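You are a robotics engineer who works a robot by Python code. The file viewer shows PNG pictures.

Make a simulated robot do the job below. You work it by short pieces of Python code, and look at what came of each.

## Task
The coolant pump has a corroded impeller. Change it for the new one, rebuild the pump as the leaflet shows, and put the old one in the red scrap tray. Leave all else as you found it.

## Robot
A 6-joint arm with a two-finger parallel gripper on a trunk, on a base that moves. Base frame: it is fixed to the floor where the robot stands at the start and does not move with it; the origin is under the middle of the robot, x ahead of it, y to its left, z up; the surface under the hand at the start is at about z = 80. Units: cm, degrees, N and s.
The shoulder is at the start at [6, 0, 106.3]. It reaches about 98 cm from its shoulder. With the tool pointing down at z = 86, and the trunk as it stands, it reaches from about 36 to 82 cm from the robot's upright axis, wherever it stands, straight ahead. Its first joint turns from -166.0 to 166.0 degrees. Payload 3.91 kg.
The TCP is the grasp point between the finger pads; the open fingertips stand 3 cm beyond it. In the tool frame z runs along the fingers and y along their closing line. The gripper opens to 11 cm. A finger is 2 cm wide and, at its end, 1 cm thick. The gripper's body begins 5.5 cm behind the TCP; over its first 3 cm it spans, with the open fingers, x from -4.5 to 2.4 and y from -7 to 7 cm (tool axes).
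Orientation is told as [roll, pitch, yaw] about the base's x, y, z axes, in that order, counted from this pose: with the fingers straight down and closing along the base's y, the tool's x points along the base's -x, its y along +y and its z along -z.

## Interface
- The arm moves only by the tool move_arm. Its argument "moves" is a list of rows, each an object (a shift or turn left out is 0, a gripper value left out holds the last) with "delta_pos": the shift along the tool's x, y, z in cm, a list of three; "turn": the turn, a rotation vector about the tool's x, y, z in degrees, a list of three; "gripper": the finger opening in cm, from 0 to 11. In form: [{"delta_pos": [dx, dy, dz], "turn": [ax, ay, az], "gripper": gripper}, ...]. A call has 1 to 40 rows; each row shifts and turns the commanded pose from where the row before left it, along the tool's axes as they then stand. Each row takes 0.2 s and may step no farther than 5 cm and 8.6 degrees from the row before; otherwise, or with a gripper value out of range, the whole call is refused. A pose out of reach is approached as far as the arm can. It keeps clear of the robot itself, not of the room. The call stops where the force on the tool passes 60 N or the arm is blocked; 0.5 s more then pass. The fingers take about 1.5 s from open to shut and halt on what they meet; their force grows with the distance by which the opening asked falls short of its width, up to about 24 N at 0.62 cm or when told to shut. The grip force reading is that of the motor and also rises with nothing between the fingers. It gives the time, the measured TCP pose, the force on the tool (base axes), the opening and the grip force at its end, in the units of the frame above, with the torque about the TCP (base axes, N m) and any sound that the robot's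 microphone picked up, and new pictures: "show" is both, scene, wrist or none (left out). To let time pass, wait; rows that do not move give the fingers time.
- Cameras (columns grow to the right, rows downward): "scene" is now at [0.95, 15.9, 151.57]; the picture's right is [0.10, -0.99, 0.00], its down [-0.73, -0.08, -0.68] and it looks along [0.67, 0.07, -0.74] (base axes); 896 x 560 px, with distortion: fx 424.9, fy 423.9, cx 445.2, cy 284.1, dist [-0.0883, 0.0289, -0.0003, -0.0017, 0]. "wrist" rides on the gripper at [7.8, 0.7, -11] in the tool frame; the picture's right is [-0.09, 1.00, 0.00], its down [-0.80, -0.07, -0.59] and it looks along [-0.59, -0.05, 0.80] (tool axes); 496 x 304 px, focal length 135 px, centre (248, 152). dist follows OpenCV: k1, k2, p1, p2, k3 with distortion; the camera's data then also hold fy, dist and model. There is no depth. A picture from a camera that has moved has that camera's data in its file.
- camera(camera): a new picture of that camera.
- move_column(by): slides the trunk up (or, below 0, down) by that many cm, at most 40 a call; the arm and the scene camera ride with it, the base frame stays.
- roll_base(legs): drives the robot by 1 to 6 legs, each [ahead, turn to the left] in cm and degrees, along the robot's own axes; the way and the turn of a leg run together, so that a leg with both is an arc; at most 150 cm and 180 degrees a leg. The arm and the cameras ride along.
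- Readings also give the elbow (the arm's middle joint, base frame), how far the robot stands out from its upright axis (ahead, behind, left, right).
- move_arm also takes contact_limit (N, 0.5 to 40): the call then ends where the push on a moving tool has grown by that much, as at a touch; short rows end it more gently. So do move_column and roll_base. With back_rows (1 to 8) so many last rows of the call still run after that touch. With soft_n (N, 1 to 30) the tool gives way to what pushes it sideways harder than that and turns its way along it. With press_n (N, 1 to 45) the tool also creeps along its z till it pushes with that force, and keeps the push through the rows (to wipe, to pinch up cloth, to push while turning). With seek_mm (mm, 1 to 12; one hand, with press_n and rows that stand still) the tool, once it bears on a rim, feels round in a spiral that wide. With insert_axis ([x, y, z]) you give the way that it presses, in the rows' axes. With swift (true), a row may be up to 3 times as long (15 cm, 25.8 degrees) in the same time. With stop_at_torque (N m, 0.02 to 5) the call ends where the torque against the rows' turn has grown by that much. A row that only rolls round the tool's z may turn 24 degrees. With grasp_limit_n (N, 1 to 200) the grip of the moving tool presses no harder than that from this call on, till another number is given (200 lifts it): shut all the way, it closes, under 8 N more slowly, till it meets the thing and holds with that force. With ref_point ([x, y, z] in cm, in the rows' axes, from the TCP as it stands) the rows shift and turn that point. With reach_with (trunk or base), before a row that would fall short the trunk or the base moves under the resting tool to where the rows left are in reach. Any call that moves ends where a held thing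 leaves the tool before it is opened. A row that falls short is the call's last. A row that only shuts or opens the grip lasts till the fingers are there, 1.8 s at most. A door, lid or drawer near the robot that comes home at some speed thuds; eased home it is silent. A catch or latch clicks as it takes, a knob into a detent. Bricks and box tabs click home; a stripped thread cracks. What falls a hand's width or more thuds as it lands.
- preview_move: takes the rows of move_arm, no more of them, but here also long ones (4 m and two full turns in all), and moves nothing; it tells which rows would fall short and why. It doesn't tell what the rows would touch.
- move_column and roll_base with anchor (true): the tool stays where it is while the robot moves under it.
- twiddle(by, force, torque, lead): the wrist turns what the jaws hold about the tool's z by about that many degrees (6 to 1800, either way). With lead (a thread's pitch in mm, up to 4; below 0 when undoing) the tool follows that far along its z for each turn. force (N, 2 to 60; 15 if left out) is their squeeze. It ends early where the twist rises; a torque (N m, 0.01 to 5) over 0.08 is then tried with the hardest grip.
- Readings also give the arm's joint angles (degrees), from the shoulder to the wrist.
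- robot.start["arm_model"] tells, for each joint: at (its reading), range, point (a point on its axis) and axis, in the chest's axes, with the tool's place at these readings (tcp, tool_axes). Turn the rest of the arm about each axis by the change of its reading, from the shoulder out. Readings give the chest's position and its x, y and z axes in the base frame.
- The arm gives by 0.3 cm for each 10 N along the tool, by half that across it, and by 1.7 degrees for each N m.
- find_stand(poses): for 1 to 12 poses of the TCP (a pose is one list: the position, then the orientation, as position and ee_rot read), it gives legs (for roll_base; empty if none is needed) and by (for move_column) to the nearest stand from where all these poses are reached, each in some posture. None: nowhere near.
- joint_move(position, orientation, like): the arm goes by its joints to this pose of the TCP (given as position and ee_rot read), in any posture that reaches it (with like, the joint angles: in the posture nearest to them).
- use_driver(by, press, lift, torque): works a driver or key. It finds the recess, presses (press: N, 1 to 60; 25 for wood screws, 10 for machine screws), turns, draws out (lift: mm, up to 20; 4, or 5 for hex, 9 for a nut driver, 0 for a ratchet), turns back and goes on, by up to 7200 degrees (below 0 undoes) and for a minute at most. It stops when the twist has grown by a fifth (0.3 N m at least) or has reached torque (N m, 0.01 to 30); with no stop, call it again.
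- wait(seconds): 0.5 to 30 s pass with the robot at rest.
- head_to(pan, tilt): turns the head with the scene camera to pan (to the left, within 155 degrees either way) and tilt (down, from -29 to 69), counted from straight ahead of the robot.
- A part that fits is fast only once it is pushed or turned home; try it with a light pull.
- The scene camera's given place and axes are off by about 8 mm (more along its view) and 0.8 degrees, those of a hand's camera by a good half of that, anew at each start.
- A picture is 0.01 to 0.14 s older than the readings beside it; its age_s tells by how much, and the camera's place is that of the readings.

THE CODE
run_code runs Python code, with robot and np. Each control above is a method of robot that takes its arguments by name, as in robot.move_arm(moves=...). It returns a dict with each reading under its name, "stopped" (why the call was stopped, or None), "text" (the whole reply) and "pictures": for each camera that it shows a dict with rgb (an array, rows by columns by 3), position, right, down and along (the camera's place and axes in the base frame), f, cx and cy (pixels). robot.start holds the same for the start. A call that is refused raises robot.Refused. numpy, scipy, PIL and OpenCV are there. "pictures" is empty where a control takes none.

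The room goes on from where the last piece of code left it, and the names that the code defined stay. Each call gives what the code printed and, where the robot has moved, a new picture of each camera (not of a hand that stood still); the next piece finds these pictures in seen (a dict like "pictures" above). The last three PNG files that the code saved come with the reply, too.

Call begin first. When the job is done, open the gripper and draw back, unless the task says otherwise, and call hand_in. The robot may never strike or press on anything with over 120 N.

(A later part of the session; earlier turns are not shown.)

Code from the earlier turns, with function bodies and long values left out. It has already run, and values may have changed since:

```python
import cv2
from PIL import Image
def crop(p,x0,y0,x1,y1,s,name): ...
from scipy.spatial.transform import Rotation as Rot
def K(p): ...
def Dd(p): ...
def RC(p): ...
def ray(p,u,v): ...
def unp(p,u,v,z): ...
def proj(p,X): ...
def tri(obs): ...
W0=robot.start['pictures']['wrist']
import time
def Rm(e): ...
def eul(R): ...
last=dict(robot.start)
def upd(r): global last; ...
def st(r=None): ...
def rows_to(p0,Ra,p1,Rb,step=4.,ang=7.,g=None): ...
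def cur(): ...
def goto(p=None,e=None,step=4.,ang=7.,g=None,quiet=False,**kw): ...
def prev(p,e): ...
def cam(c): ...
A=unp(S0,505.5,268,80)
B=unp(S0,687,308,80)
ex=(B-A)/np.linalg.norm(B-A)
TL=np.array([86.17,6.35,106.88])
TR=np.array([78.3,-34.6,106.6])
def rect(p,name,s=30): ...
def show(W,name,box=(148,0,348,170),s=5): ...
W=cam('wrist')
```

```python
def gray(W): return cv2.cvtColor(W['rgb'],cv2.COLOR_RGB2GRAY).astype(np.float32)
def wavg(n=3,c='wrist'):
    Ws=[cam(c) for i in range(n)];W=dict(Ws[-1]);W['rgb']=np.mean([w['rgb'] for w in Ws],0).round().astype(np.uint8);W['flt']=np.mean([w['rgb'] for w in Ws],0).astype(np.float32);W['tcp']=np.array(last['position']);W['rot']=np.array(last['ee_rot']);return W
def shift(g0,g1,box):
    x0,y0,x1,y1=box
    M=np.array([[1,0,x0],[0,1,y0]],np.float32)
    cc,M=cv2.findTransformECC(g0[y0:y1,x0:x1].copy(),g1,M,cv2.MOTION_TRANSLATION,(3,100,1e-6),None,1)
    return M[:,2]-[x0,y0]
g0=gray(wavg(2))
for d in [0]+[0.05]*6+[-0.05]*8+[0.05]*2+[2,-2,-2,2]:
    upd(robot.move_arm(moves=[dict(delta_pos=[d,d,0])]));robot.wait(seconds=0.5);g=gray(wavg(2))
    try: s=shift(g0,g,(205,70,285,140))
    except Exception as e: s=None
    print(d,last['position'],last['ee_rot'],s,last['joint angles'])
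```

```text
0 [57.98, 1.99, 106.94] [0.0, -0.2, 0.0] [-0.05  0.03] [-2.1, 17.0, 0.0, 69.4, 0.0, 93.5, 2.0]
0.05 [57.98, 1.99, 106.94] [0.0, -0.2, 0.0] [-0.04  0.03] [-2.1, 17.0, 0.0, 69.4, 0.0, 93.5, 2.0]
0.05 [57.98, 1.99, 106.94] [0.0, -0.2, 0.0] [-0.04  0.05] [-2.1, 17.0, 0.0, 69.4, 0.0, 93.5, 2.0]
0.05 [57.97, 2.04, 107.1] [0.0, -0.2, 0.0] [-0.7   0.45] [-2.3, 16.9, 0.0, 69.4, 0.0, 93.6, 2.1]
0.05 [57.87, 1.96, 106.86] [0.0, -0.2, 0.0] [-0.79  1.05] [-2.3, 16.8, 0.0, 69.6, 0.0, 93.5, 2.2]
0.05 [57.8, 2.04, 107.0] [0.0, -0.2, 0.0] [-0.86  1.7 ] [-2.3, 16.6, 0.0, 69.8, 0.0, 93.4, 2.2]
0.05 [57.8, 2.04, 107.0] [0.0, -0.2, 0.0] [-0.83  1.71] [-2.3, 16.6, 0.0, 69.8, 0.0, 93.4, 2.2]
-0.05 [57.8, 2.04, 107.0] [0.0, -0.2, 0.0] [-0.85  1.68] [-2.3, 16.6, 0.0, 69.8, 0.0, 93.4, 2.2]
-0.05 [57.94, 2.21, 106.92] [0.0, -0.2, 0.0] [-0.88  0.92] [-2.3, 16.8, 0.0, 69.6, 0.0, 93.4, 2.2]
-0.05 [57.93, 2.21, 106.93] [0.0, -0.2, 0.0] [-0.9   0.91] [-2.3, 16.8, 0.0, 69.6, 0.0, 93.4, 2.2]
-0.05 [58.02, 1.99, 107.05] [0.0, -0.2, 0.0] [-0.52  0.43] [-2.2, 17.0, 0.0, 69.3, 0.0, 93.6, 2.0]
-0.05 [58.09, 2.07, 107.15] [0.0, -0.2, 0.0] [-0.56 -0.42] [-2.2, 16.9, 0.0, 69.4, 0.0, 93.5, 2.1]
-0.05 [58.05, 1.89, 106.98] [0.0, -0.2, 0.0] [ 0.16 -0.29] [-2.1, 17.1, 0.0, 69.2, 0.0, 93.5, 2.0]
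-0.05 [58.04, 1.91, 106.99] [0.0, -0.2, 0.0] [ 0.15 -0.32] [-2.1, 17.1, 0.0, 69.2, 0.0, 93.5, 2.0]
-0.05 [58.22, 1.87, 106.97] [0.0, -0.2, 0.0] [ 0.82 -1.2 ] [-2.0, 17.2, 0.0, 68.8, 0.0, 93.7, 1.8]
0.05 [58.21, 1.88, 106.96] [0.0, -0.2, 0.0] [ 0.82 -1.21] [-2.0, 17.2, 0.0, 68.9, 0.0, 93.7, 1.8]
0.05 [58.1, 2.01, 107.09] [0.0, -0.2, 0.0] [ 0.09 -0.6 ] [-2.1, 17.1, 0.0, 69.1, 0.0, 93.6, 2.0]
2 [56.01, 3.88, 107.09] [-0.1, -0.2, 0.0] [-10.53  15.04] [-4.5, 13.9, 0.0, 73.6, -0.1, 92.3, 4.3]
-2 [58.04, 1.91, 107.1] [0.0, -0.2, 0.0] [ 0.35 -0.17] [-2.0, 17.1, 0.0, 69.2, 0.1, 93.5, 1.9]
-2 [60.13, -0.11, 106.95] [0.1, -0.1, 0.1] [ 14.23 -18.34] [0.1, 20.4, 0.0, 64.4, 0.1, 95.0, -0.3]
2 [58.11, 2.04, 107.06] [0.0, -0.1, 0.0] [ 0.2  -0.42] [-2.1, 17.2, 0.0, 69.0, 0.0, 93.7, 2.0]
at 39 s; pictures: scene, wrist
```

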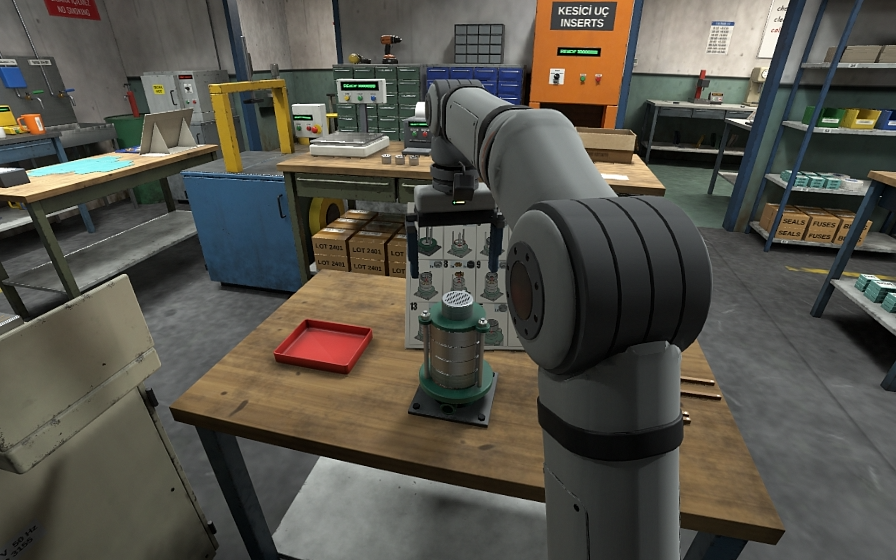

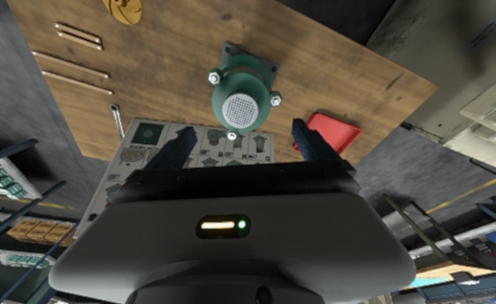

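```python
class C: pass
c=C(); c.p=np.array([58.05,1.97,107.02]); c.R=Rm([0,-0.1,0]); c.n=3; c.g=11.
def fuse(r,reset=False):
    upd(r)
    p,R=cur()
    if reset or np.linalg.norm(p-c.p)>0.6 or np.linalg.norm(Rot.from_matrix(c.R.T@R).as_rotvec(degrees=True))>2:
        if not reset: print('  (resync)',p-c.p)
        c.p=p;c.R=R;c.n=1
    else:
        c.n=min(c.n+1,15)
        c.p=c.p+(p-c.p)/c.n
        c.R=c.R@Rot.from_rotvec(Rot.from_matrix(c.R.T@R).as_rotvec()/c.n).as_matrix()
def run(rows,learn=True,**kw):
    r=robot.move_arm(moves=rows,**kw)
    moved=0
    for row in rows:
        d=np.array(row.get('delta_pos',[0,0,0]),float);t=np.array(row.get('turn',[0,0,0]),float)
        c.p=c.p+c.R@d;c.R=c.R@Rot.from_rotvec(t,degrees=True).as_matrix();moved+=np.linalg.norm(d)+np.linalg.norm(t)/5
        if 'gripper' in row:c.g=row['gripper']
    if r['stopped'] or any(k in kw for k in ('press_n','soft_n')): fuse(r,True)
    elif moved>0.25 and learn and np.linalg.norm(r['wrist_force'])<5: fuse(r)
    else: upd(r)
    return r
def go(p=None,e=None,step=4.,ang=7.,g=None,quiet=True,**kw):
    p1=c.p if p is None else np.array(p,float)
    Rb=c.R if e is None else (np.array(e) if np.ndim(e)==2 else Rm([0,0,e] if np.ndim(e)==0 else e))
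    rows=rows_to(c.p,c.R,p1,Rb,step,ang,g)
    for i in range(0,len(rows),40):
        r=run(rows[i:i+40],**kw)
        if r['stopped']: quiet=False;break
    if not quiet: st()
    return r
def grip(g,**kw):
    return run([dict(gripper=float(g))],**kw)
def snap(n=2):
    robot.wait(seconds=0.5)
    W=wavg(n);W['cp']=c.p.copy();W['cR']=c.R.copy();return W
CAL=[]
for yaw in (0,-40,-80,-120,-160,-100,-20,40,80,120,160,100,20):
    go([58,2,106],yaw);CAL.append(snap());print(yaw,last['position'],last['ee_rot'],c.p,eul(c.R))
for p,y in (([54,-2,105],0),([62,6,105],0),([62,-4,105],0),([54,6,105],0),([58,2,116],0),([64,2,110],0),([58,2,104],0)):
    go(p,y);CAL.append(snap());print(p,last['position'],last['ee_rot'],c.p,eul(c.R))
def mosaic(ims,cols,name):
    h,w=ims[0].shape[:2];rows=-(-len(ims)//cols);M=np.zeros((rows*h,cols*w,3),np.uint8)
    for i,im in enumerate(ims): M[i//cols*h:(i//cols+1)*h,i%cols*w:(i%cols+1)*w]=im
    Image.fromarray(M).save(name)
mosaic([W['rgb'][:180,100:400] for W in CAL],5,'a.png')
```

```text
0 [58.07, 1.95, 105.86] [-0.1, -0.1, 0.2] [ 58.02   1.99 105.97] [-0.02 -0.03  0.05]
-40 [58.04, 2.03, 106.1] [-0.1, 0.0, -40.2] [ 58.01   2.01 106.02] [ -0.02   0.   -40.04]
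-80 [58.02, 2.06, 106.08] [-0.2, -0.1, -80.0] [ 58.     2.01 106.01] [ -0.03  -0.02 -80.  ]
-120 [58.04, 2.06, 106.11] [-0.3, -0.1, -119.7] [ 58.01   2.01 106.02] [  -0.04   -0.01 -119.96]
-160 [57.95, 1.86, 105.96] [0.0, -0.3, -160.3] [ 57.99   1.98 106.  ] [  -0.     -0.04 -160.04]
-100 [58.02, 1.97, 106.09] [-0.2, -0.1, -99.7] [ 58.     2.   106.01] [ -0.02  -0.01 -99.97]
-20 [57.96, 1.96, 105.99] [-0.2, 0.1, -19.9] [ 58.   2. 106.] [ -0.02   0.01 -19.99]
40 [58.08, 1.87, 106.0] [0.0, 0.2, 40.4] [ 58.01   1.99 106.  ] [-0.    0.02 40.04]
80 [58.11, 2.08, 106.12] [-0.1, 0.2, 79.9] [ 58.01   2.01 106.01] [-0.01  0.02 79.99]
120 [58.16, 2.1, 106.09] [0.2, 0.1, 120.3] [ 58.01   2.01 106.01] [  0.02   0.01 120.02]
160 [58.13, 2.05, 106.11] [-0.1, -0.2, 159.9] [ 58.01   2.   106.01] [ -0.01  -0.01 159.99]
100 [58.16, 2.05, 106.14] [0.0, -0.1, 99.7] [ 58.01   2.   106.01] [-0.   -0.01 99.98]
20 [58.05, 1.82, 106.15] [-0.1, 0.0, 19.8] [ 58.     1.99 106.01] [-0.01  0.   19.99]
[54, -2, 105] [54.04, -1.99, 104.86] [0.1, 0.0, 0.0] [ 54.    -2.   104.99] [ 0.01  0.   -0.  ]
[62, 6, 105] [61.97, 6.01, 105.02] [-0.1, 0.1, 0.0] [ 62.   6. 105.] [-0.01  0.01  0.  ]
[62, -4, 105] [62.01, -4.03, 105.08] [0.1, 0.0, 0.2] [ 62.    -4.   105.01] [0.01 0.   0.01]
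[54, 6, 105] [54.17, 5.95, 104.98] [-0.1, -0.1, 0.1] [ 54.01   6.   105.  ] [-0.01 -0.01  0.01]
[58, 2, 116] [57.94, 2.01, 116.03] [0.0, 0.0, 0.1] [ 58.   2. 116.] [-0.    0.    0.01]
[64, 2, 110] [63.95, 1.9, 109.78] [0.0, 0.0, 0.1] [ 64.     1.99 109.99] [0.   0.   0.01]
[58, 2, 104] [58.06, 1.86, 104.12] [0.0, -0.1, 0.1] [ 58.     1.99 104.01] [ 0.   -0.01  0.01]
at 80 s; pictures: scene, wrist, a.png
```

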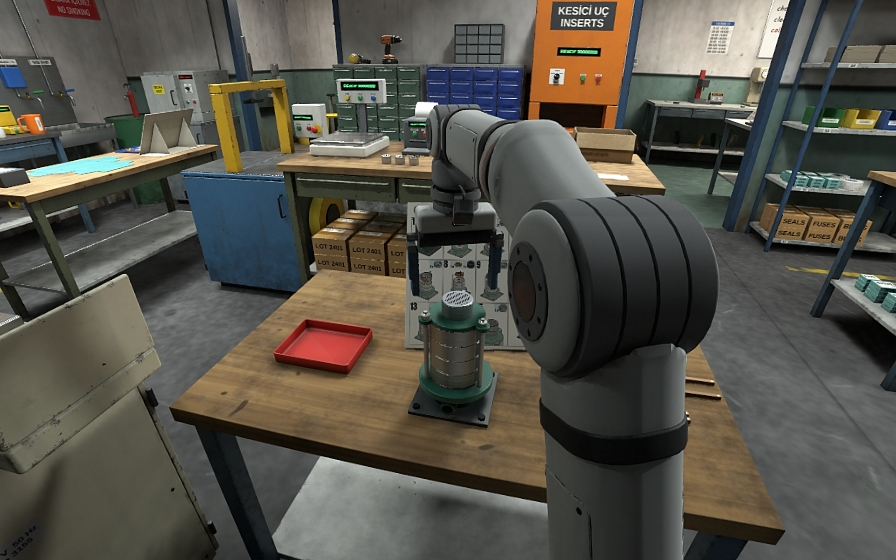

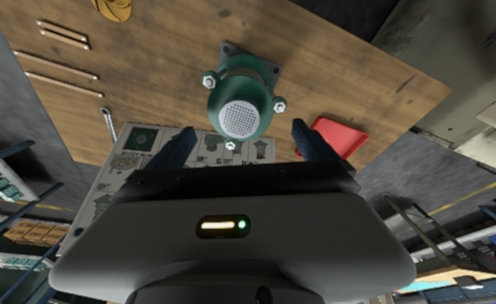

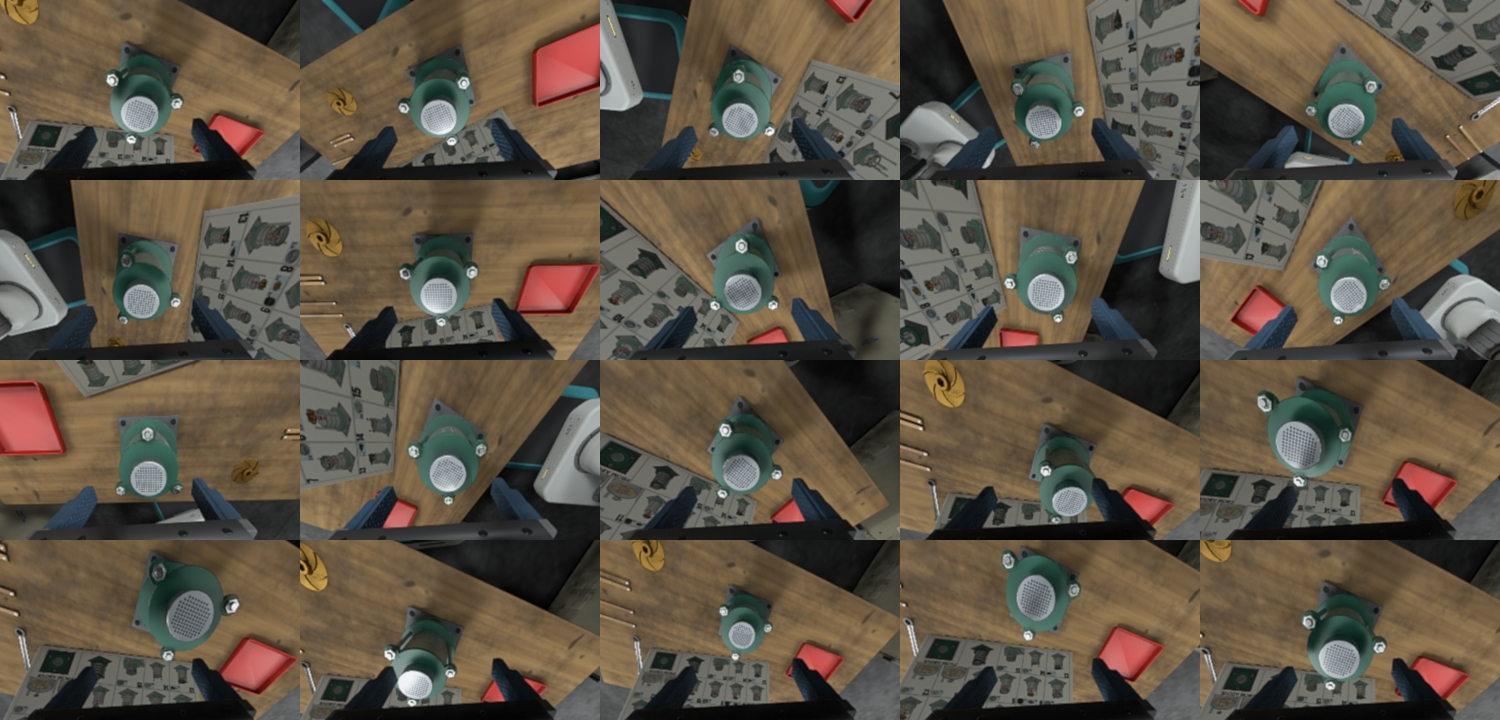

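```python
from scipy.optimize import least_squares
from scipy import ndimage as ndi
Rt0=Rm(robot.start['ee_rot'])
HE=C(); HE.t=Rt0.T@(W0['position']-np.array(robot.start['position'])); 
M=RC(W0)@Rt0; U_,s_,V_=np.linalg.svd(M); HE.R=U_@V_; HE.f=134.8
print(HE.t,HE.R)
HE0=C();HE0.t=HE.t.copy();HE0.R=HE.R.copy()
def setcam(W,p=None,R=None):
    p=W['cp'] if p is None else p;R=W['cR'] if R is None else R
    W['position']=p+R@HE.t;M=HE.R@R.T;W['right'],W['down'],W['along']=M;W['f']=HE.f;return W
def fproj(W,X):
    if 'dist' in W: return proj(W,X.reshape(-1,3)).reshape(X.shape[:-1]+(2,))
    cc=(X-W['position'])@RC(W).T
    z=np.maximum(cc[...,2],1e-3)
    return np.stack([W['cx']+W['f']*cc[...,0]/z,W['cy']+W['f']*cc[...,1]/z],-1)
def ortho(W,x0,y0,z,half,s,interp=cv2.INTER_CUBIC,src=None):
    # picture: up = +x, left = +y ; centre pixel = (x0,y0)
    n=int(half*s);a=np.arange(-n,n+1)/s
    X=np.stack(np.broadcast_arrays(x0-a[:,None],y0-a[None,:],z),-1)
    m=fproj(W,X).astype(np.float32)
    return cv2.remap(W['rgb'] if src is None else src,m[...,0],m[...,1],interp)
handmask=np.ones((304,496),np.uint8)*255
cv2.fillPoly(handmask,[np.array([[0,303],[30,280],[115,170],[140,160],[180,120],[200,120],[203,145],[192,162],[298,157],[286,135],[286,113],[308,113],[350,155],[368,180],[425,270],[495,303]])],0)
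for W in CAL: setcam(W)
s=5;half=45;x0,y0=62,0
O=[];MK=[]
for W in CAL:
    g=ortho(W,x0,y0,80,half,s,src=np.log(gray(W)+10))
    mk=ortho(W,x0,y0,80,half,s,cv2.INTER_NEAREST,src=handmask)
    rgb=ortho(W,x0,y0,80,half,s).astype(float)
    wood=(rgb[...,0]>rgb[...,2]*1.25)&(rgb[...,0]>rgb[...,1]*1.08)&(rgb[...,0]<rgb[...,1]*1.5)&(rgb[...,0]<rgb[...,2]*2.4)
    mk=ndi.binary_erosion(ndi.binary_closing(wood,iterations=3)&(mk>0),iterations=3)
    O.append(cv2.GaussianBlur(g,(0,0),1.3)-cv2.GaussianBlur(g,(0,0),5));MK.append(mk)
mosaic([np.dstack([np.clip(128+O[i]*1500,0,255)*MK[i]]*3).astype(np.uint8) for i in (0,2,4,8,14,17)],3,'a.png')
```

```text
[  7.83   0.88 -11.1 ] [[-0.09  1.   -0.  ]
 [-0.8  -0.07 -0.59]
 [-0.59 -0.05  0.8 ]]
at 80 s; pictures: a.png
```

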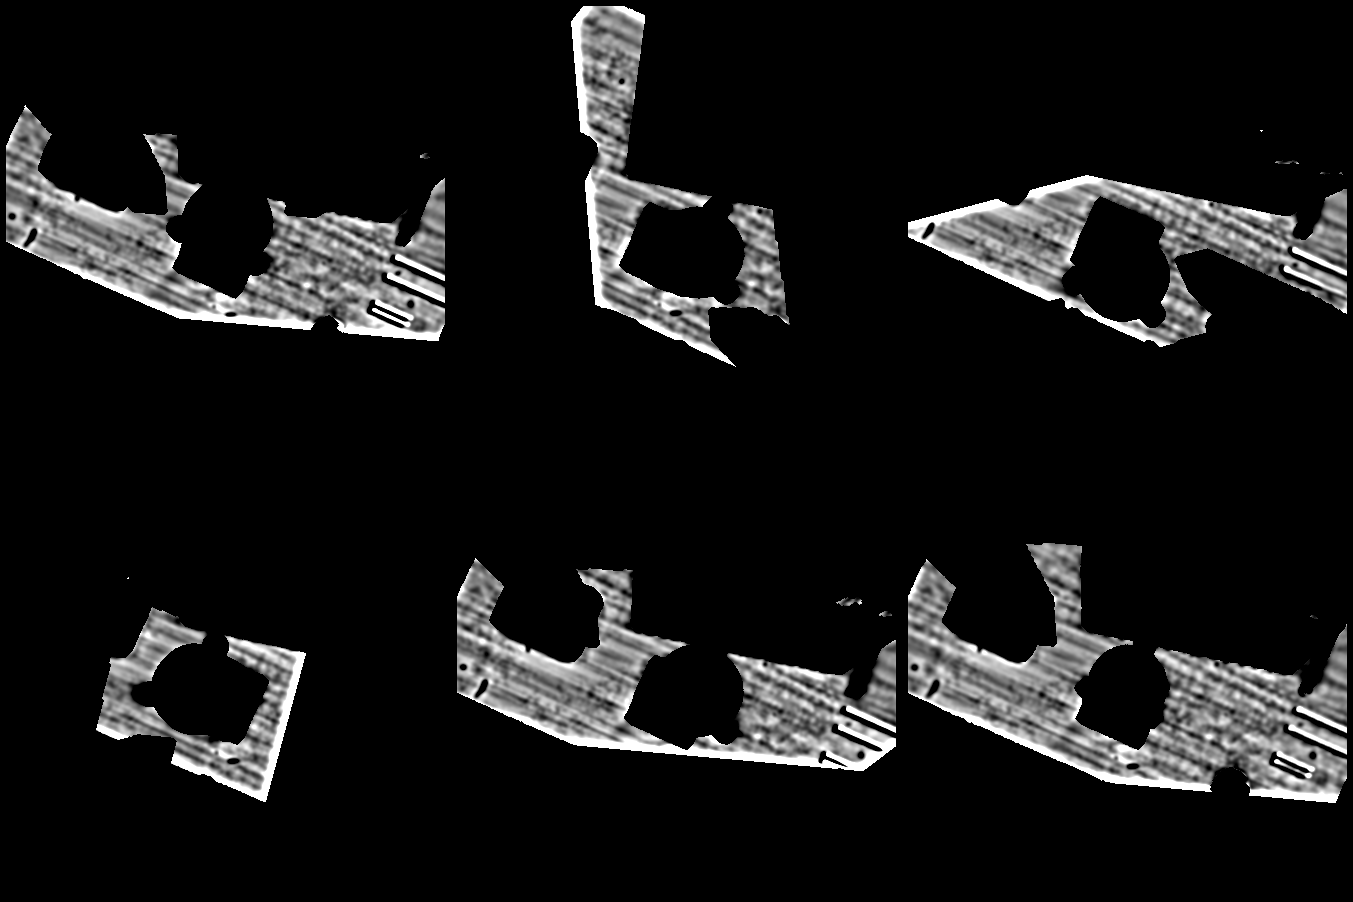

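```python
def planeimg(W,Pc,e1,e2,half,s,src,interp=cv2.INTER_CUBIC):
    n=int(half*s);a=np.arange(-n,n+1)/s
    X=Pc+a[None,:,None]*e1+a[:,None,None]*e2
    m=fproj(W,X).astype(np.float32)
    return cv2.remap(src,m[...,0],m[...,1],interp)
def tracks_plane(Ws,Pc,e1,e2,half,s,maskfn,hp=9,stride=12,sr=8):
    O=[];MK=[]
    for W in Ws:
        g=planeimg(W,Pc,e1,e2,half,s,np.log(gray(W)+10))
        mk=planeimg(W,Pc,e1,e2,half,s,handmask,cv2.INTER_NEAREST)>0
        mk=ndi.binary_erosion(mk&maskfn(planeimg(W,Pc,e1,e2,half,s,W['rgb']).astype(float)),iterations=3)
        f=mk.astype(np.float32)
        O.append(((cv2.GaussianBlur(g*f,(0,0),1.)/(1e-4+cv2.GaussianBlur(f,(0,0),1.))-cv2.GaussianBlur(g*f,(0,0),5)/(1e-4+cv2.GaussianBlur(f,(0,0),5)))*f).astype(np.float32));MK.append(mk)
    n=int(half*s);T=[]
    for i in range(hp+sr,2*n-hp-sr,stride):
        for j in range(hp+sr,2*n-hp-sr,stride):
            vs=[k for k in range(len(Ws)) if MK[k][i-hp:i+hp+1,j-hp:j+hp+1].all()]
            if len(vs)<3: continue
            X=Pc+(j-n)/s*e1+(i-n)/s*e2
            ref=min(vs,key=lambda k:np.linalg.norm(Ws[k]['position']-X)/abs(((Ws[k]['position']-X)/np.linalg.norm(Ws[k]['position']-X))@np.cross(e1,e2)))
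            t=O[ref][i-hp:i+hp+1,j-hp:j+hp+1]
            gy,gx=np.gradient(t);ev=np.linalg.eigvalsh([[np.mean(gx*gx),np.mean(gx*gy)],[np.mean(gx*gy),np.mean(gy*gy)]])
            if ev[0]<0.22*ev[1] or ev[0]<2e-5: continue
            obs=[(ref,fproj(Ws[ref],X))]
            for k in vs:
                if k==ref: continue
                m=cv2.matchTemplate(O[k][i-hp-sr:i+hp+sr+1,j-hp-sr:j+hp+sr+1],t,cv2.TM_CCOEFF_NORMED)
                a,b=np.unravel_index(m.argmax(),m.shape)
                if m[a,b]<0.85 or a in(0,2*sr) or b in(0,2*sr): continue
                H=np.array([[m[a+1,b]+m[a-1,b]-2*m[a,b],(m[a+1,b+1]+m[a-1,b-1]-m[a+1,b-1]-m[a-1,b+1])/4],[0,m[a,b+1]+m[a,b-1]-2*m[a,b]]]);H[1,0]=H[0,1]
                d=-np.linalg.solve(H,[(m[a+1,b]-m[a-1,b])/2,(m[a,b+1]-m[a,b-1])/2])
                if abs(d).max()>1: continue
                obs.append((k,fproj(Ws[k],X+(b-sr+d[1])/s*e1+(a-sr+d[0])/s*e2)))
            if len(obs)>=3: T.append((X,obs))
    return T
woodm=lambda rgb: ndi.binary_closing((rgb[...,0]>rgb[...,2]*1.25)&(rgb[...,0]>rgb[...,1]*1.08)&(rgb[...,0]<rgb[...,1]*1.5)&(rgb[...,0]<rgb[...,2]*2.4),iterations=3)
T1=tracks_plane(CAL,np.array([62,0,80.]),np.array([1.,0,0]),np.array([0,1.,0]),45,5,woodm,stride=10)
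e2=(A-TL)/np.linalg.norm(A-TL);Lc=(A+B+TL+TR)/4
def leafm(rgb):
    m=np.zeros(rgb.shape[:2],bool);n=rgb.shape[0]//2;m[n-70:n+70,n-100:n+100]=1;return m
T2=tracks_plane(CAL,Lc,ex,e2,22,5,leafm,stride=16)
print(len(T1),len(T2),np.bincount([k for X,o in T1+T2 for k,_ in o]))
def rim(W,Cc,r,rng=0.35,n=48,sign=-1,ch=None,angs=None):
    src=W['flt'].mean(2) if ch is None else ch(W['flt'])
    out=[]
    for a in (np.arange(n)*2*np.pi/n if angs is None else np.radians(angs)):
        rr=np.linspace(r-rng,r+rng,41);X=np.array(Cc)+rr[:,None]*np.array([np.cos(a),np.sin(a),0]);uv=fproj(W,X)
        v=ndi.map_coordinates(src,[uv[:,1],uv[:,0]],order=3,prefilter=True);g=np.gradient(v)*sign if sign else abs(np.gradient(v))
        k=g.argmax()
        if 1<k<39:
            d=0.5*(g[k-1]-g[k+1])/(g[k-1]-2*g[k]+g[k+1]);out.append((*(uv[k]+d*(uv[k+1]-uv[k-1])/2),g[k],a))
    return np.array(out)
mosaic([ortho(W,57.8,1.8,99.5,7,20) for W in CAL],5,'a.png')
```

```text
217 35 [133 101  42  36  18  39 149  40  53  50  37  59  86 140 115 115 131 167
 129 124]
at 80 s; pictures: a.png
```

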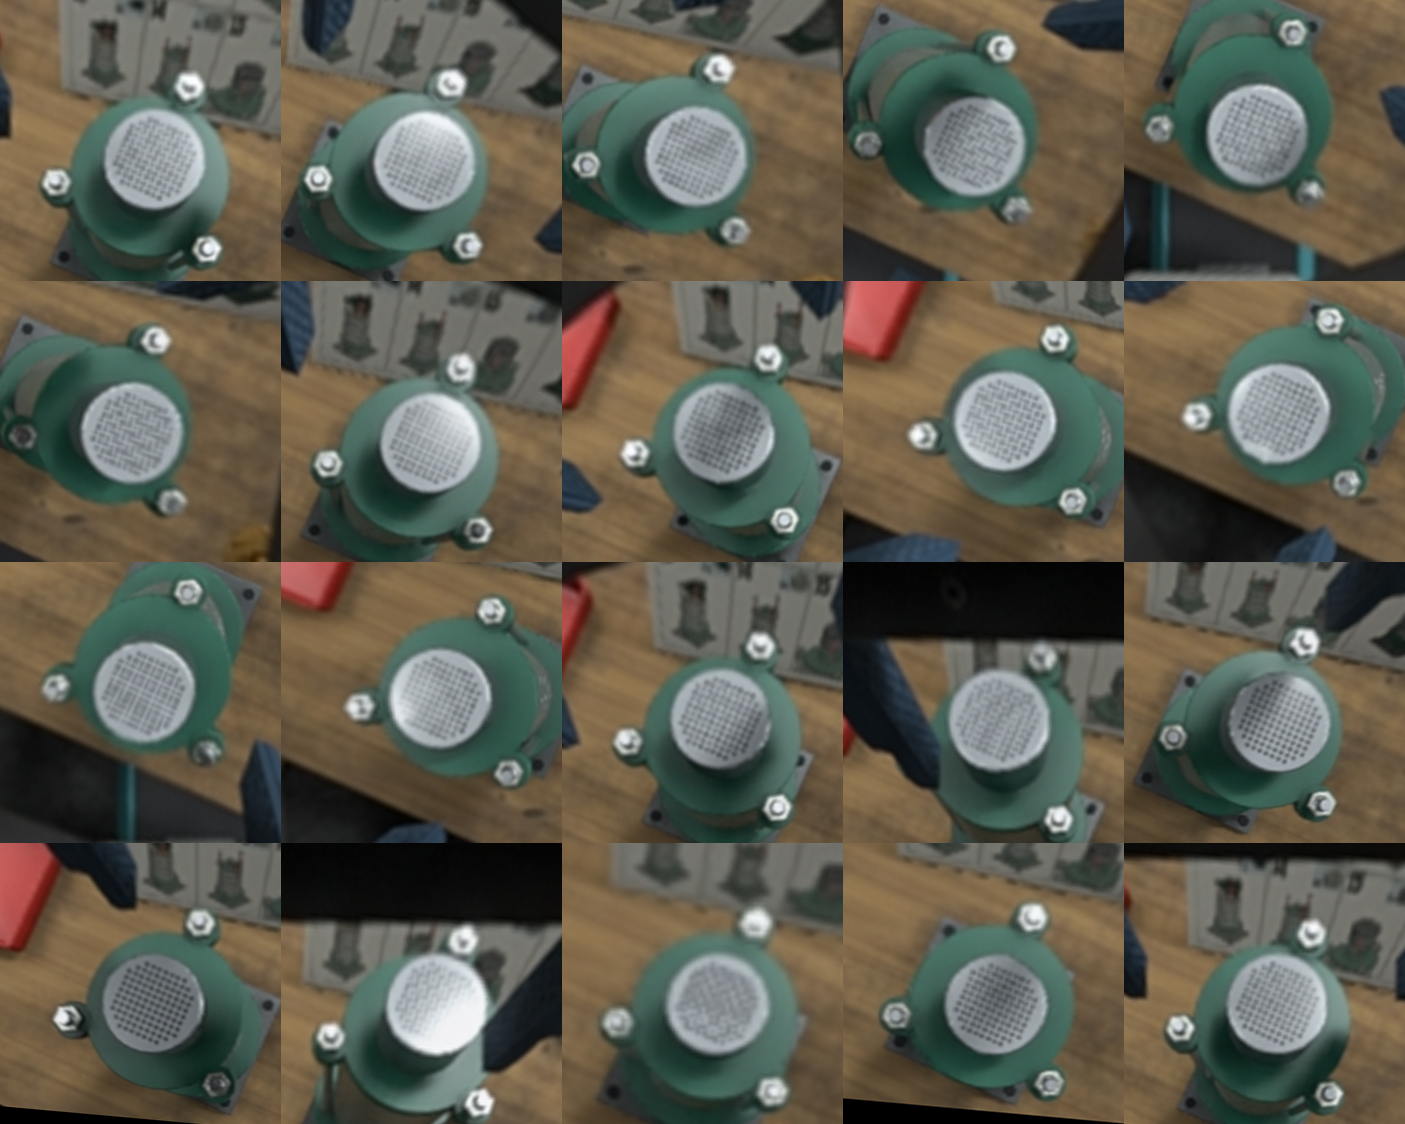

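```python
from scipy.sparse import lil_matrix
def fitc(xy):
    Aa=np.c_[2*xy,np.ones(len(xy))];s_=np.linalg.lstsq(Aa,(xy**2).sum(1),rcond=None)[0];c0=np.array([s_[0],s_[1],np.sqrt(s_[2]+s_[0]**2+s_[1]**2)])
    return least_squares(lambda q:np.hypot(*(xy-q[:2]).T)-q[2],c0,loss='soft_l1',f_scale=0.03).x
def funp(W,uv,z):
    uv=np.atleast_2d(uv)
    if 'dist' in W: n=cv2.undistortPoints(uv[:,None,:2].astype(float),K(W),Dd(W))[:,0]
    else: n=(uv[:,:2]-[W['cx'],W['cy']])/W['f']
    d=np.c_[n,np.ones(len(n))]@RC(W);o=W['position'];return o+d*((z-o[2])/d[:,2])[:,None]
RIM=[]
for W in CAL:
    o=ortho(W,57.8,1.8,99.5,7,20).astype(float)
    m=(abs(o[...,0]-o[...,1])<14)&(o[...,2]>=o[...,1]-2)&(o[...,0]>60)
    yy,xx=np.mgrid[-48:49,-48:49];k=(xx**2+yy**2<48**2).astype(np.float32)
    sc=cv2.filter2D(m.astype(np.float32),-1,k);i,j=np.unravel_index(sc.argmax(),sc.shape)
    cc=np.array([57.8-(i-140)/20,1.8-(j-140)/20,99.5])
    for it in range(3):
        e=rim(W,cc,2.5,0.3,ch=lambda f:f[...,0]);q=fitc(funp(W,e,99.5)[:,:2]);cc[:2]=q[:2]
    RIM.append(e)
TT=T1+T2;nV=len(CAL)
oi=np.array([i for i,(X,o) in enumerate(TT) for k,_ in o]);ov=np.array([k for X,o in TT for k,_ in o]);ouv=np.array([u for X,o in TT for k,u in o])
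P0=np.array([X for X,o in TT]);isT=np.arange(len(TT))<len(T1)
def unpack(x):
    t=HE0.t+x[:3];R=Rot.from_rotvec(x[3:6],degrees=True).as_matrix()@HE0.R;f=134.8+x[6]
    dv=x[14:14+6*nV].reshape(nV,6)
    cp=np.array([W['cp'] for W in CAL])+dv[:,:3];cR=Rot.from_rotvec(dv[:,3:],degrees=True).as_matrix()@np.array([W['cR'] for W in CAL])
    return t,R,f,dv,cp+cR@t,R@cR.transpose(0,2,1),P0+x[14+6*nV:].reshape(-1,3)
def res(x):
    t,R,f,dv,pos,Ms,P=unpack(x)
    cc=np.einsum('nij,nj->ni',Ms[ov],P[oi]-pos[ov]);uv=np.array([248,152])+x[12:14]+f*cc[:,:2]/cc[:,2:]
    r=[((uv-ouv)/0.2).ravel(),(dv/[.06,.06,.06,.1,.1,.15]).ravel(),(P[isT,2]-80-x[11])/0.1,x[:3]/1,x[3:6]/2,[x[6]/0.3],x[12:14]/1.]
    for k,e in enumerate(RIM):
        d=np.c_[(e[:,:2]-[248,152]-x[12:14])/f,np.ones(len(e))]@Ms[k];X=pos[k]+d*((99.5+x[9]-pos[k][2])/d[:,2])[:,None]
        r.append((np.hypot(X[:,0]-57.8-x[7],X[:,1]-1.8-x[8])-2.5-x[10])/0.06)
    return np.concatenate(r)
x=np.zeros(14+6*nV+P0.size);t0=time.time()
def GN(res,x,its=8,sc=1.5):
    for it in range(its):
        r=res(x);J=np.empty((len(r),len(x)))
        for i in range(len(x)):
            y=x.copy();y[i]+=1e-5;J[:,i]=(res(y)-r)/1e-5
        w=1/np.sqrt(1+(r/sc)**2) if it>0 else np.ones(len(r))
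        H=J.T@(J*w[:,None])+1e-4*np.eye(len(x));x=x-np.linalg.solve(H,J.T@(w*r))
    return x,np.sqrt(np.diag(np.linalg.inv(H))),res(x)
x,sd,r=GN(res,x,6)
np.set_printoptions(precision=3)
print(time.time()-t0,x[:14],sd[:14],np.median(abs(r[:2*len(oi)]))*.2,np.median(abs(r[-800:]))*.06)
print(x[14:14+6*nV].reshape(nV,6))
```

```text
4.451093673706055 [-0.71   0.369  0.051  0.009 -0.012  0.514 -0.065 -0.279 -0.309  0.196
 -0.041 -0.02  -0.462 -0.578] [0.033 0.037 0.978 0.043 0.164 0.22  0.113 0.016 0.016 0.98  0.009 0.988
 0.052 0.11 ] 0.03228392481963027 0.02273939632037769
[[-0.019 -0.024 -0.059  0.105 -0.004 -0.028]
 [-0.033 -0.007  0.01   0.037 -0.008  0.054]
 [ 0.002  0.006  0.039  0.047  0.042  0.097]
 [ 0.004  0.04  -0.014  0.13   0.153  0.033]
 [-0.057 -0.045 -0.042 -0.074  0.126 -0.102]
 [ 0.014  0.032  0.008 -0.024  0.026  0.079]
 [-0.011  0.035  0.033 -0.146  0.138 -0.108]
 [-0.005 -0.013  0.035 -0.155  0.011  0.06 ]
 [-0.037 -0.005  0.035 -0.142 -0.074 -0.308]
 [ 0.014  0.004  0.021 -0.138  0.073  0.107]
 [-0.01   0.006  0.018 -0.016 -0.06  -0.248]
 [ 0.008 -0.02   0.056  0.048 -0.066 -0.179]
 [-0.015 -0.015  0.08  -0.04  -0.033 -0.057]
 [ 0.034  0.076 -0.037  0.035 -0.02   0.043]
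 [-0.041  0.012 -0.028  0.067 -0.026  0.056]
 [ 0.022  0.011  0.021  0.037 -0.045  0.057]
 [ 0.061 -0.036 -0.01   0.06  -0.048  0.043]
 [-0.004  0.069 -0.045  0.05  -0.029  0.054]
 [ 0.009 -0.036 -0.089  0.064 -0.051  0.054]
 [ 0.075 -0.081 -0.044  0.062 -0.032  0.063]]
at 80 s; pictures: none, as the robot has not moved
```

```python
t_,R_,f_,dv,pos,Ms,P=unpack(x);HE.t=t_;HE.R=R_;HE.f=f_;HE.cx=248+x[12];HE.cy=152+x[13];MAP=P.copy();xcal=x.copy()
def setcam(W,p=None,R=None):
    p=W['cp'] if p is None else p;R=W['cR'] if R is None else R
    W['position']=p+R@HE.t;M=HE.R@R.T;W['right'],W['down'],W['along']=M;W['f']=HE.f;W['cx']=HE.cx;W['cy']=HE.cy;W['ap']=p;W['aR']=R;return W
for W,d in zip(CAL,dv): setcam(W,W['cp']+d[:3],Rot.from_rotvec(d[3:],degrees=True).as_matrix()@W['cR'])
def snap(n=2):
    robot.wait(seconds=0.5)
    W=wavg(n);W['cp']=c.p.copy();W['cR']=c.R.copy();return setcam(W)
def stack(Ws,x0,y0,z,half,s): return np.mean([ortho(W,x0,y0,z,half,s) for W in Ws],0).astype(np.uint8)
def lab(im,t):
    im=np.ascontiguousarray(im);cv2.putText(im,str(t),(3,14),0,0.5,(255,255,0),1);return im
PC=np.array([57.52,1.49])
mosaic([lab(stack(CAL,*PC,z,7.5,30),z) for z in (99.7,98.6,98.2,97.8,97.4,97.0)],3,'a.png')
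def nutc(a,r=5.3): return PC+r*np.array([np.cos(np.radians(a)),np.sin(np.radians(a))])
mosaic([lab(stack(CAL,*nutc(a),z,1.4,60),z) for a in (-20,100,220) for z in (99,98.7,98.4,98.1,97.8,97.5,97.2,96.9)],8,'b.png')
```

```text
at 80 s; pictures: a.png, b.png
```

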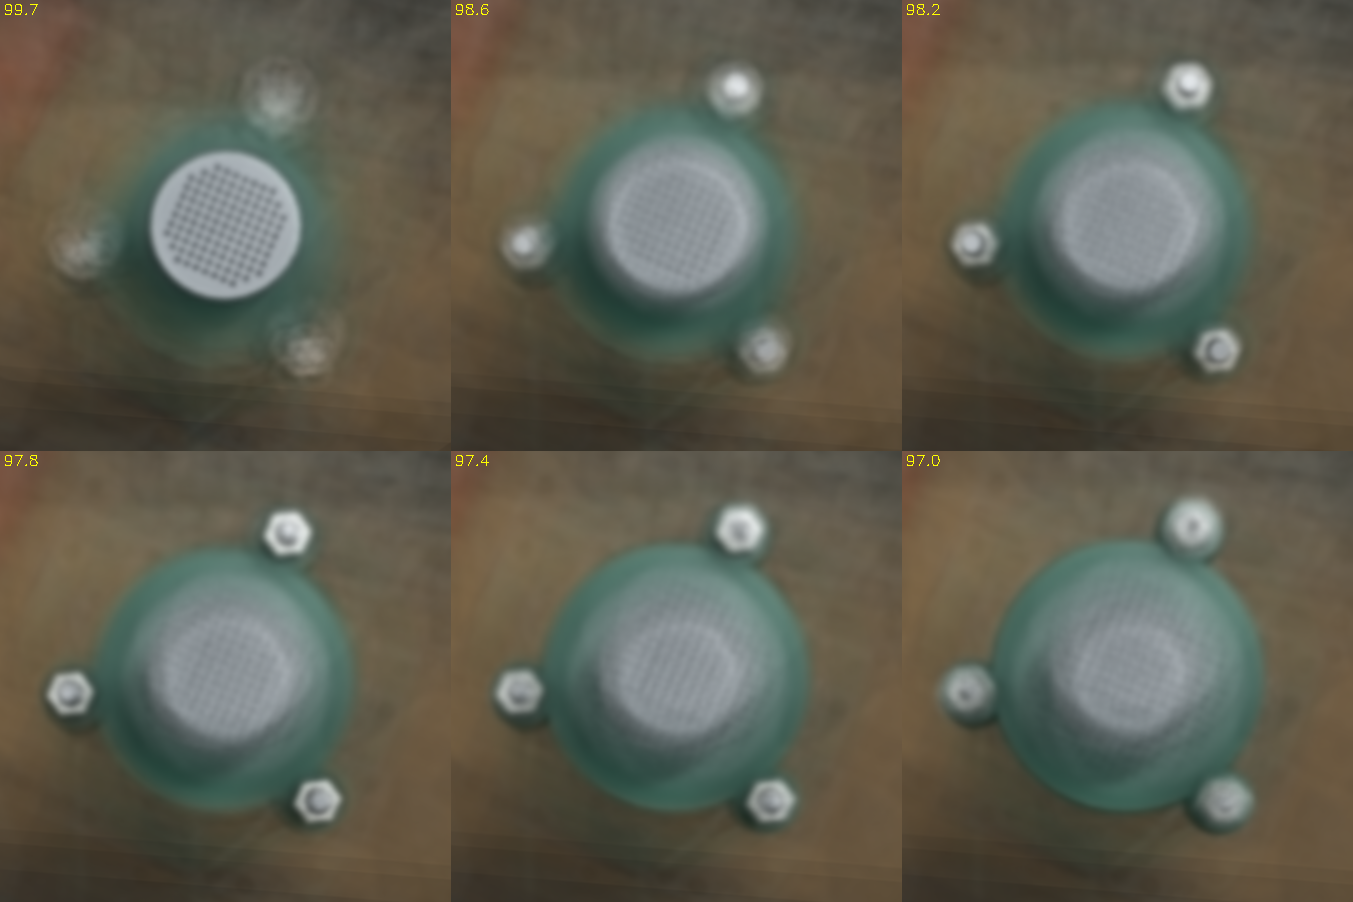

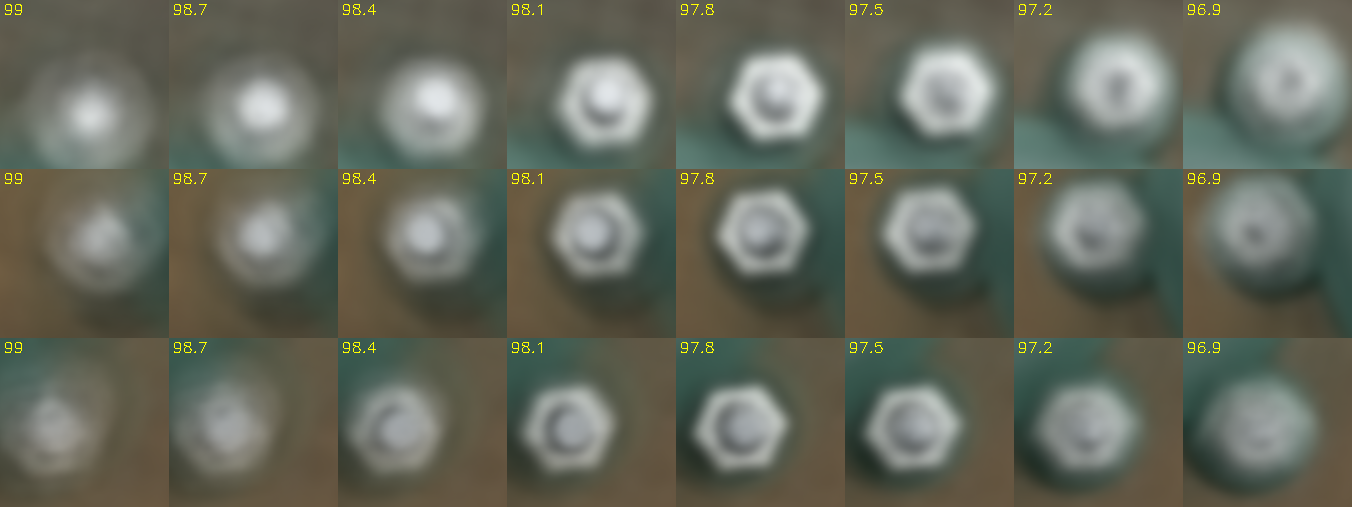

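```python
go([58,2,108],0);go([52,-14,108],-23.7);grip(0)
go([52,-14,85],-23.7,quiet=False)
Wc=snap(3);show(Wc,'a.png',(198,80,298,170),10)
r=go([52,-14,82.3],step=0.15,contact_limit=3);print(r['text'])
r=upd(robot.wait(seconds=1));print(r['text'])
```

```text
t 86.0 pos [52.08, -14.03, 85.08] rot [-0.1, 0.1, -23.7] F [0.2, -0.6, -0.3] T [0.0, 0.03, 0.01] open 0.02 gf 19.7 stop None
t 90.3 pos [52.07, -14.09, 83.09] rot [-0.1, 0.1, -23.7] F [0.7, 0.6, 0.2] T [0.0, -0.01, 0.02] open 0.02 gf 18.3 stop stopped in row 17: the force on the tool changed by as much as was asked; the commanded pose now lies on the row's line, as far along as the tool got
clock: 90.3
position: [52.07, -14.09, 83.09]
ee_rot: [-0.1, 0.1, -23.7]
wrist_force: [0.7, 0.6, 0.2]
wrist_torque: [0.0, -0.01, 0.02]
opening: 0.02
grip_force: 18.3
joint angles: [16.9, 17.2, 0.0, 107.2, -0.2, 55.7, 6.9]
elbow: [20.72, -4.67, 121.35]
joints allow a turn about the tool's z of: [160.0, -180.0]
trunk travel left (down, up): [-26.7, 34.3]
robot x, y, heading: [-0.04, -0.12, 0.2]
stands out: [57.4, 26.0, 26.3, 26.3]
chest position: [0.03, 0.06, 84.28]
chest axes: [[1.0, 0.0, -0.0001], [0.0, 1.0, 0.0], [0.0001, 0.0, 1.0]]
head pan, tilt: [-10.1, 28.0]
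stopped in row 17: the force on the tool changed by as much as was asked; the commanded pose now lies on the row's line, as far along as the tool got
clock: 91.3
position: [52.07, -14.09, 83.09]
ee_rot: [-0.1, 0.1, -23.7]
wrist_force: [0.4, -0.6, 0.3]
mean force: [0.24, -0.38, 0.47]
wrist_torque: [0.01, -0.02, 0.0]
opening: 0.02
grip_force: 18.9
joint angles: [16.9, 17.2, 0.0, 107.2, -0.2, 55.7, 6.9]
elbow: [20.72, -4.67, 121.35]
trunk travel left (down, up): [-26.7, 34.3]
robot x, y, heading: [-0.04, -0.12, 0.2]
stands out: [57.4, 26.0, 26.3, 26.3]
chest position: [0.03, 0.06, 84.28]
chest axes: [[1.0, 0.0, -0.0001], [0.0, 1.0, 0.0], [0.0001, 0.0, 1.0]]
head pan, tilt: [-10.1, 28.0]
at 91 s; pictures: scene, wrist, a.png
```

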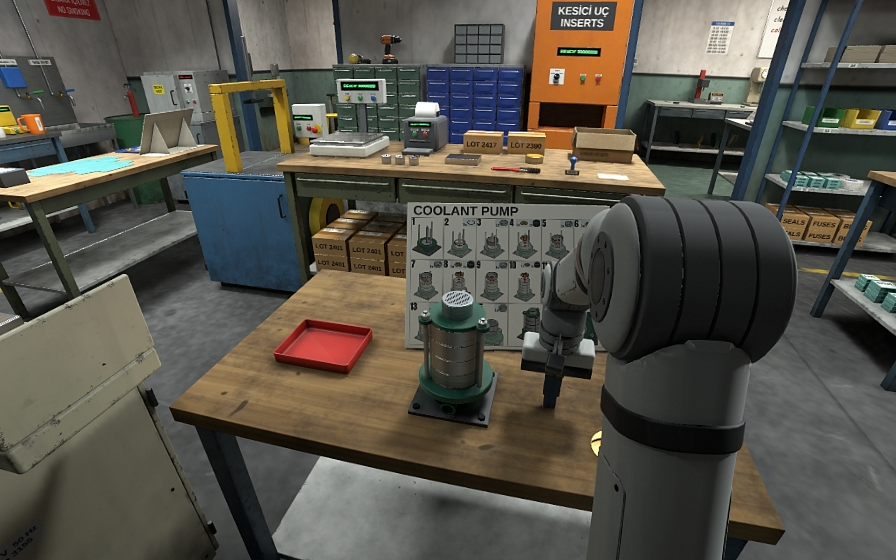

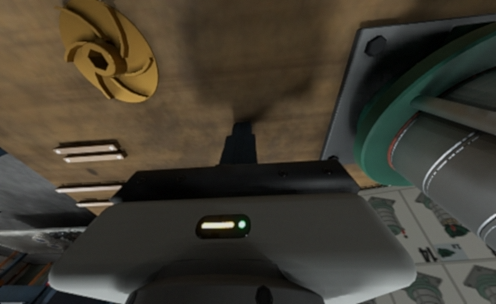

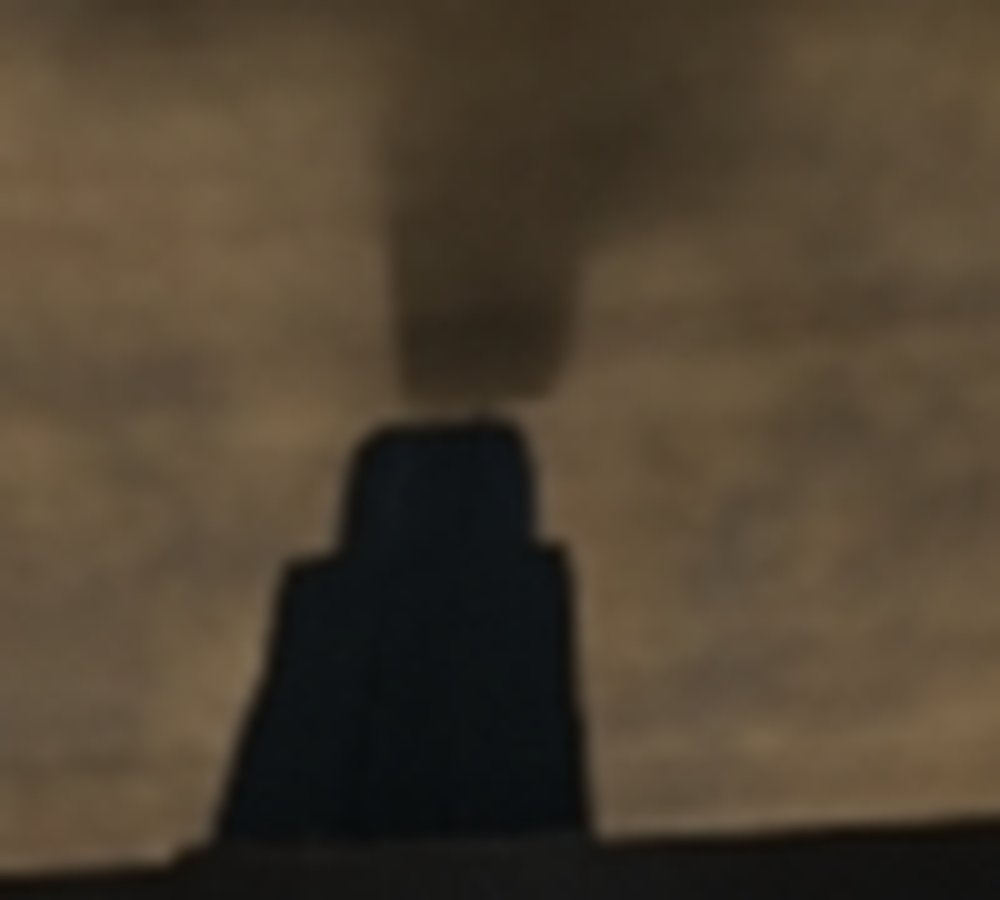

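```python
def run(rows,learn=True,**kw):
    r=robot.move_arm(moves=rows,**kw)
    moved=0;path=[(c.p.copy(),c.R.copy())]
    for row in rows:
        d=np.array(row.get('delta_pos',[0,0,0]),float);t=np.array(row.get('turn',[0,0,0]),float)
        c.p=c.p+c.R@d;c.R=c.R@Rot.from_rotvec(t,degrees=True).as_matrix();moved+=np.linalg.norm(d)+np.linalg.norm(t)/5
        if 'gripper' in row:c.g=row['gripper']
        path.append((c.p.copy(),c.R.copy()))
    if r['stopped'] and "row's line" in r['stopped'] and np.linalg.norm(path[-1][0]-path[0][0])>1e-6 and np.allclose(path[0][1],path[-1][1],atol=5e-3):
        upd(r);u=path[-1][0]-path[0][0];u/=np.linalg.norm(u);c.p=path[0][0]+u*((cur()[0]-path[0][0])@u);c.n=min(c.n,5)
    elif r['stopped'] or any(k in kw for k in ('press_n','soft_n')): fuse(r,True)
    elif moved>0.25 and learn and np.linalg.norm(r['wrist_force'])<3: fuse(r)
    else: upd(r)
    return r
def force(t=0.8):
    r=upd(robot.wait(seconds=t));return np.array(r['mean force'])
def rel(d,**kw): return go(c.p+np.array(d,float),**kw)
def probe(d,n,lim=2.,verbose=True,F0=None):
    F0=force(1.) if F0 is None else F0;log=[]
    for i in range(n):
        rel(d,learn=False);F=force(0.7)-F0;log.append((*c.p,*F))
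        if verbose: print(c.p,F,last['position'],last['opening'])
        if np.linalg.norm(F)>lim: break
    return np.array(log)
c.p=np.array([52,-14,83.09]);c.R=Rm([0,0,-23.7]);c.n=4
for i in range(3):
    go([52,-14,84.5]);go([52,-14,83.4])
probe([0,0,-0.07],12,5)
go([52,-14,90],quiet=False)
```

```text
[ 51.992 -14.004  83.338] [ 0.12 -0.08 -0.55] [51.94, -14.02, 83.32] 0.02
[ 51.992 -14.004  83.268] [-0.25 -0.1  -0.32] [51.95, -14.02, 83.3] 0.02
[ 51.992 -14.004  83.198] [ 0.05 -0.06 -0.12] [51.96, -14.07, 83.11] 0.02
[ 51.992 -14.004  83.128] [-0.07 -0.1  -0.14] [51.87, -14.02, 83.01] 0.02
[ 51.992 -14.004  83.058] [-0.3   0.14 -0.06] [52.02, -14.13, 83.07] 0.02
[ 51.992 -14.004  82.988] [-0.37 -0.2  -0.59] [52.04, -14.13, 83.02] 0.02
[ 51.992 -14.004  82.918] [-0.94 -0.18  2.79] [52.03, -14.13, 83.02] 0.02
[ 51.992 -14.004  82.848] [-0.98 -0.23  2.71] [52.03, -14.13, 83.02] 0.02
[ 51.992 -14.004  82.778] [-0.7  -0.01  4.93] [52.03, -14.13, 83.02] 0.02
[ 51.992 -14.004  82.708] [-0.97 -0.22  6.77] [52.03, -14.13, 83.02] 0.02
t 107.7 pos [52.0, -13.99, 90.11] rot [-0.1, 0.1, -23.7] F [0.4, 0.2, 0.2] T [-0.03, 0.0, -0.01] open 0.02 gf 18.8 stop None
at 108 s; pictures: scene, wrist
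```

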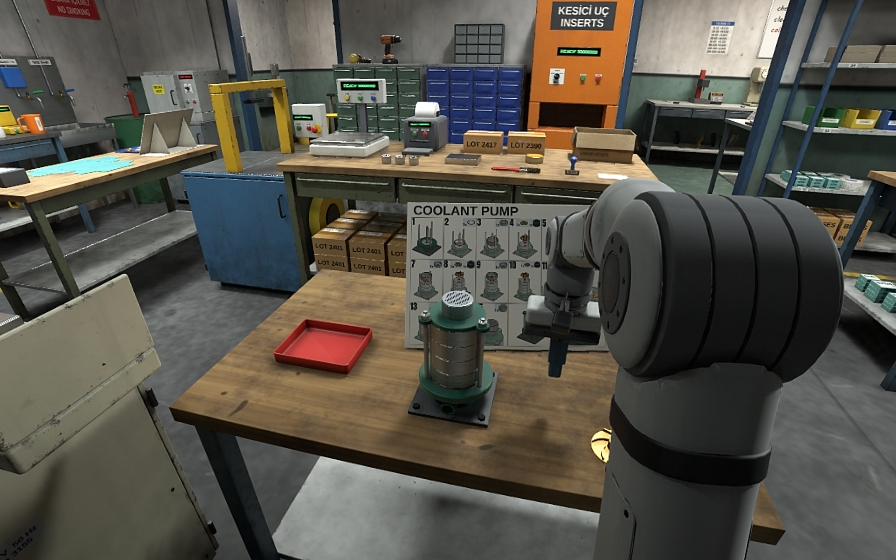

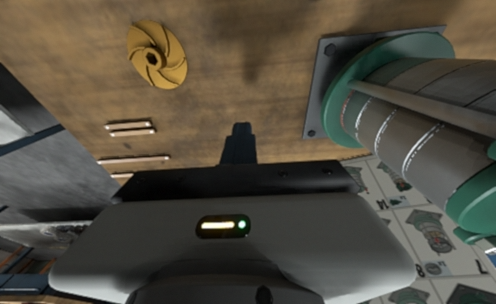

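```python
def orbit(xy,z,yaws,off=0.,n=2):
    Ws=[]
    for y in yaws:
        a=np.radians(y);go([xy[0]+off*np.cos(a),xy[1]+off*np.sin(a),z],y);Ws.append(snap(n))
    return Ws
go([41,-20,90],-23.7);grip(8)
NI=orbit([41,-20.3],86,(-24,-84,-144,-114,-54,6,66,126,96,36),off=1.5)
mosaic([lab(stack(NI,41,-20.3,z,4.5,50),z) for z in (80.0,80.3,80.7,81.1,81.5,81.9)],3,'a.png')
mosaic([cv2.resize(W['rgb'][40:150,190:310],None,fx=4,fy=4,interpolation=cv2.INTER_CUBIC) for W in NI[:6]],3,'b.png')
```

```text
at 134 s; pictures: scene, wrist, a.png, b.png
```

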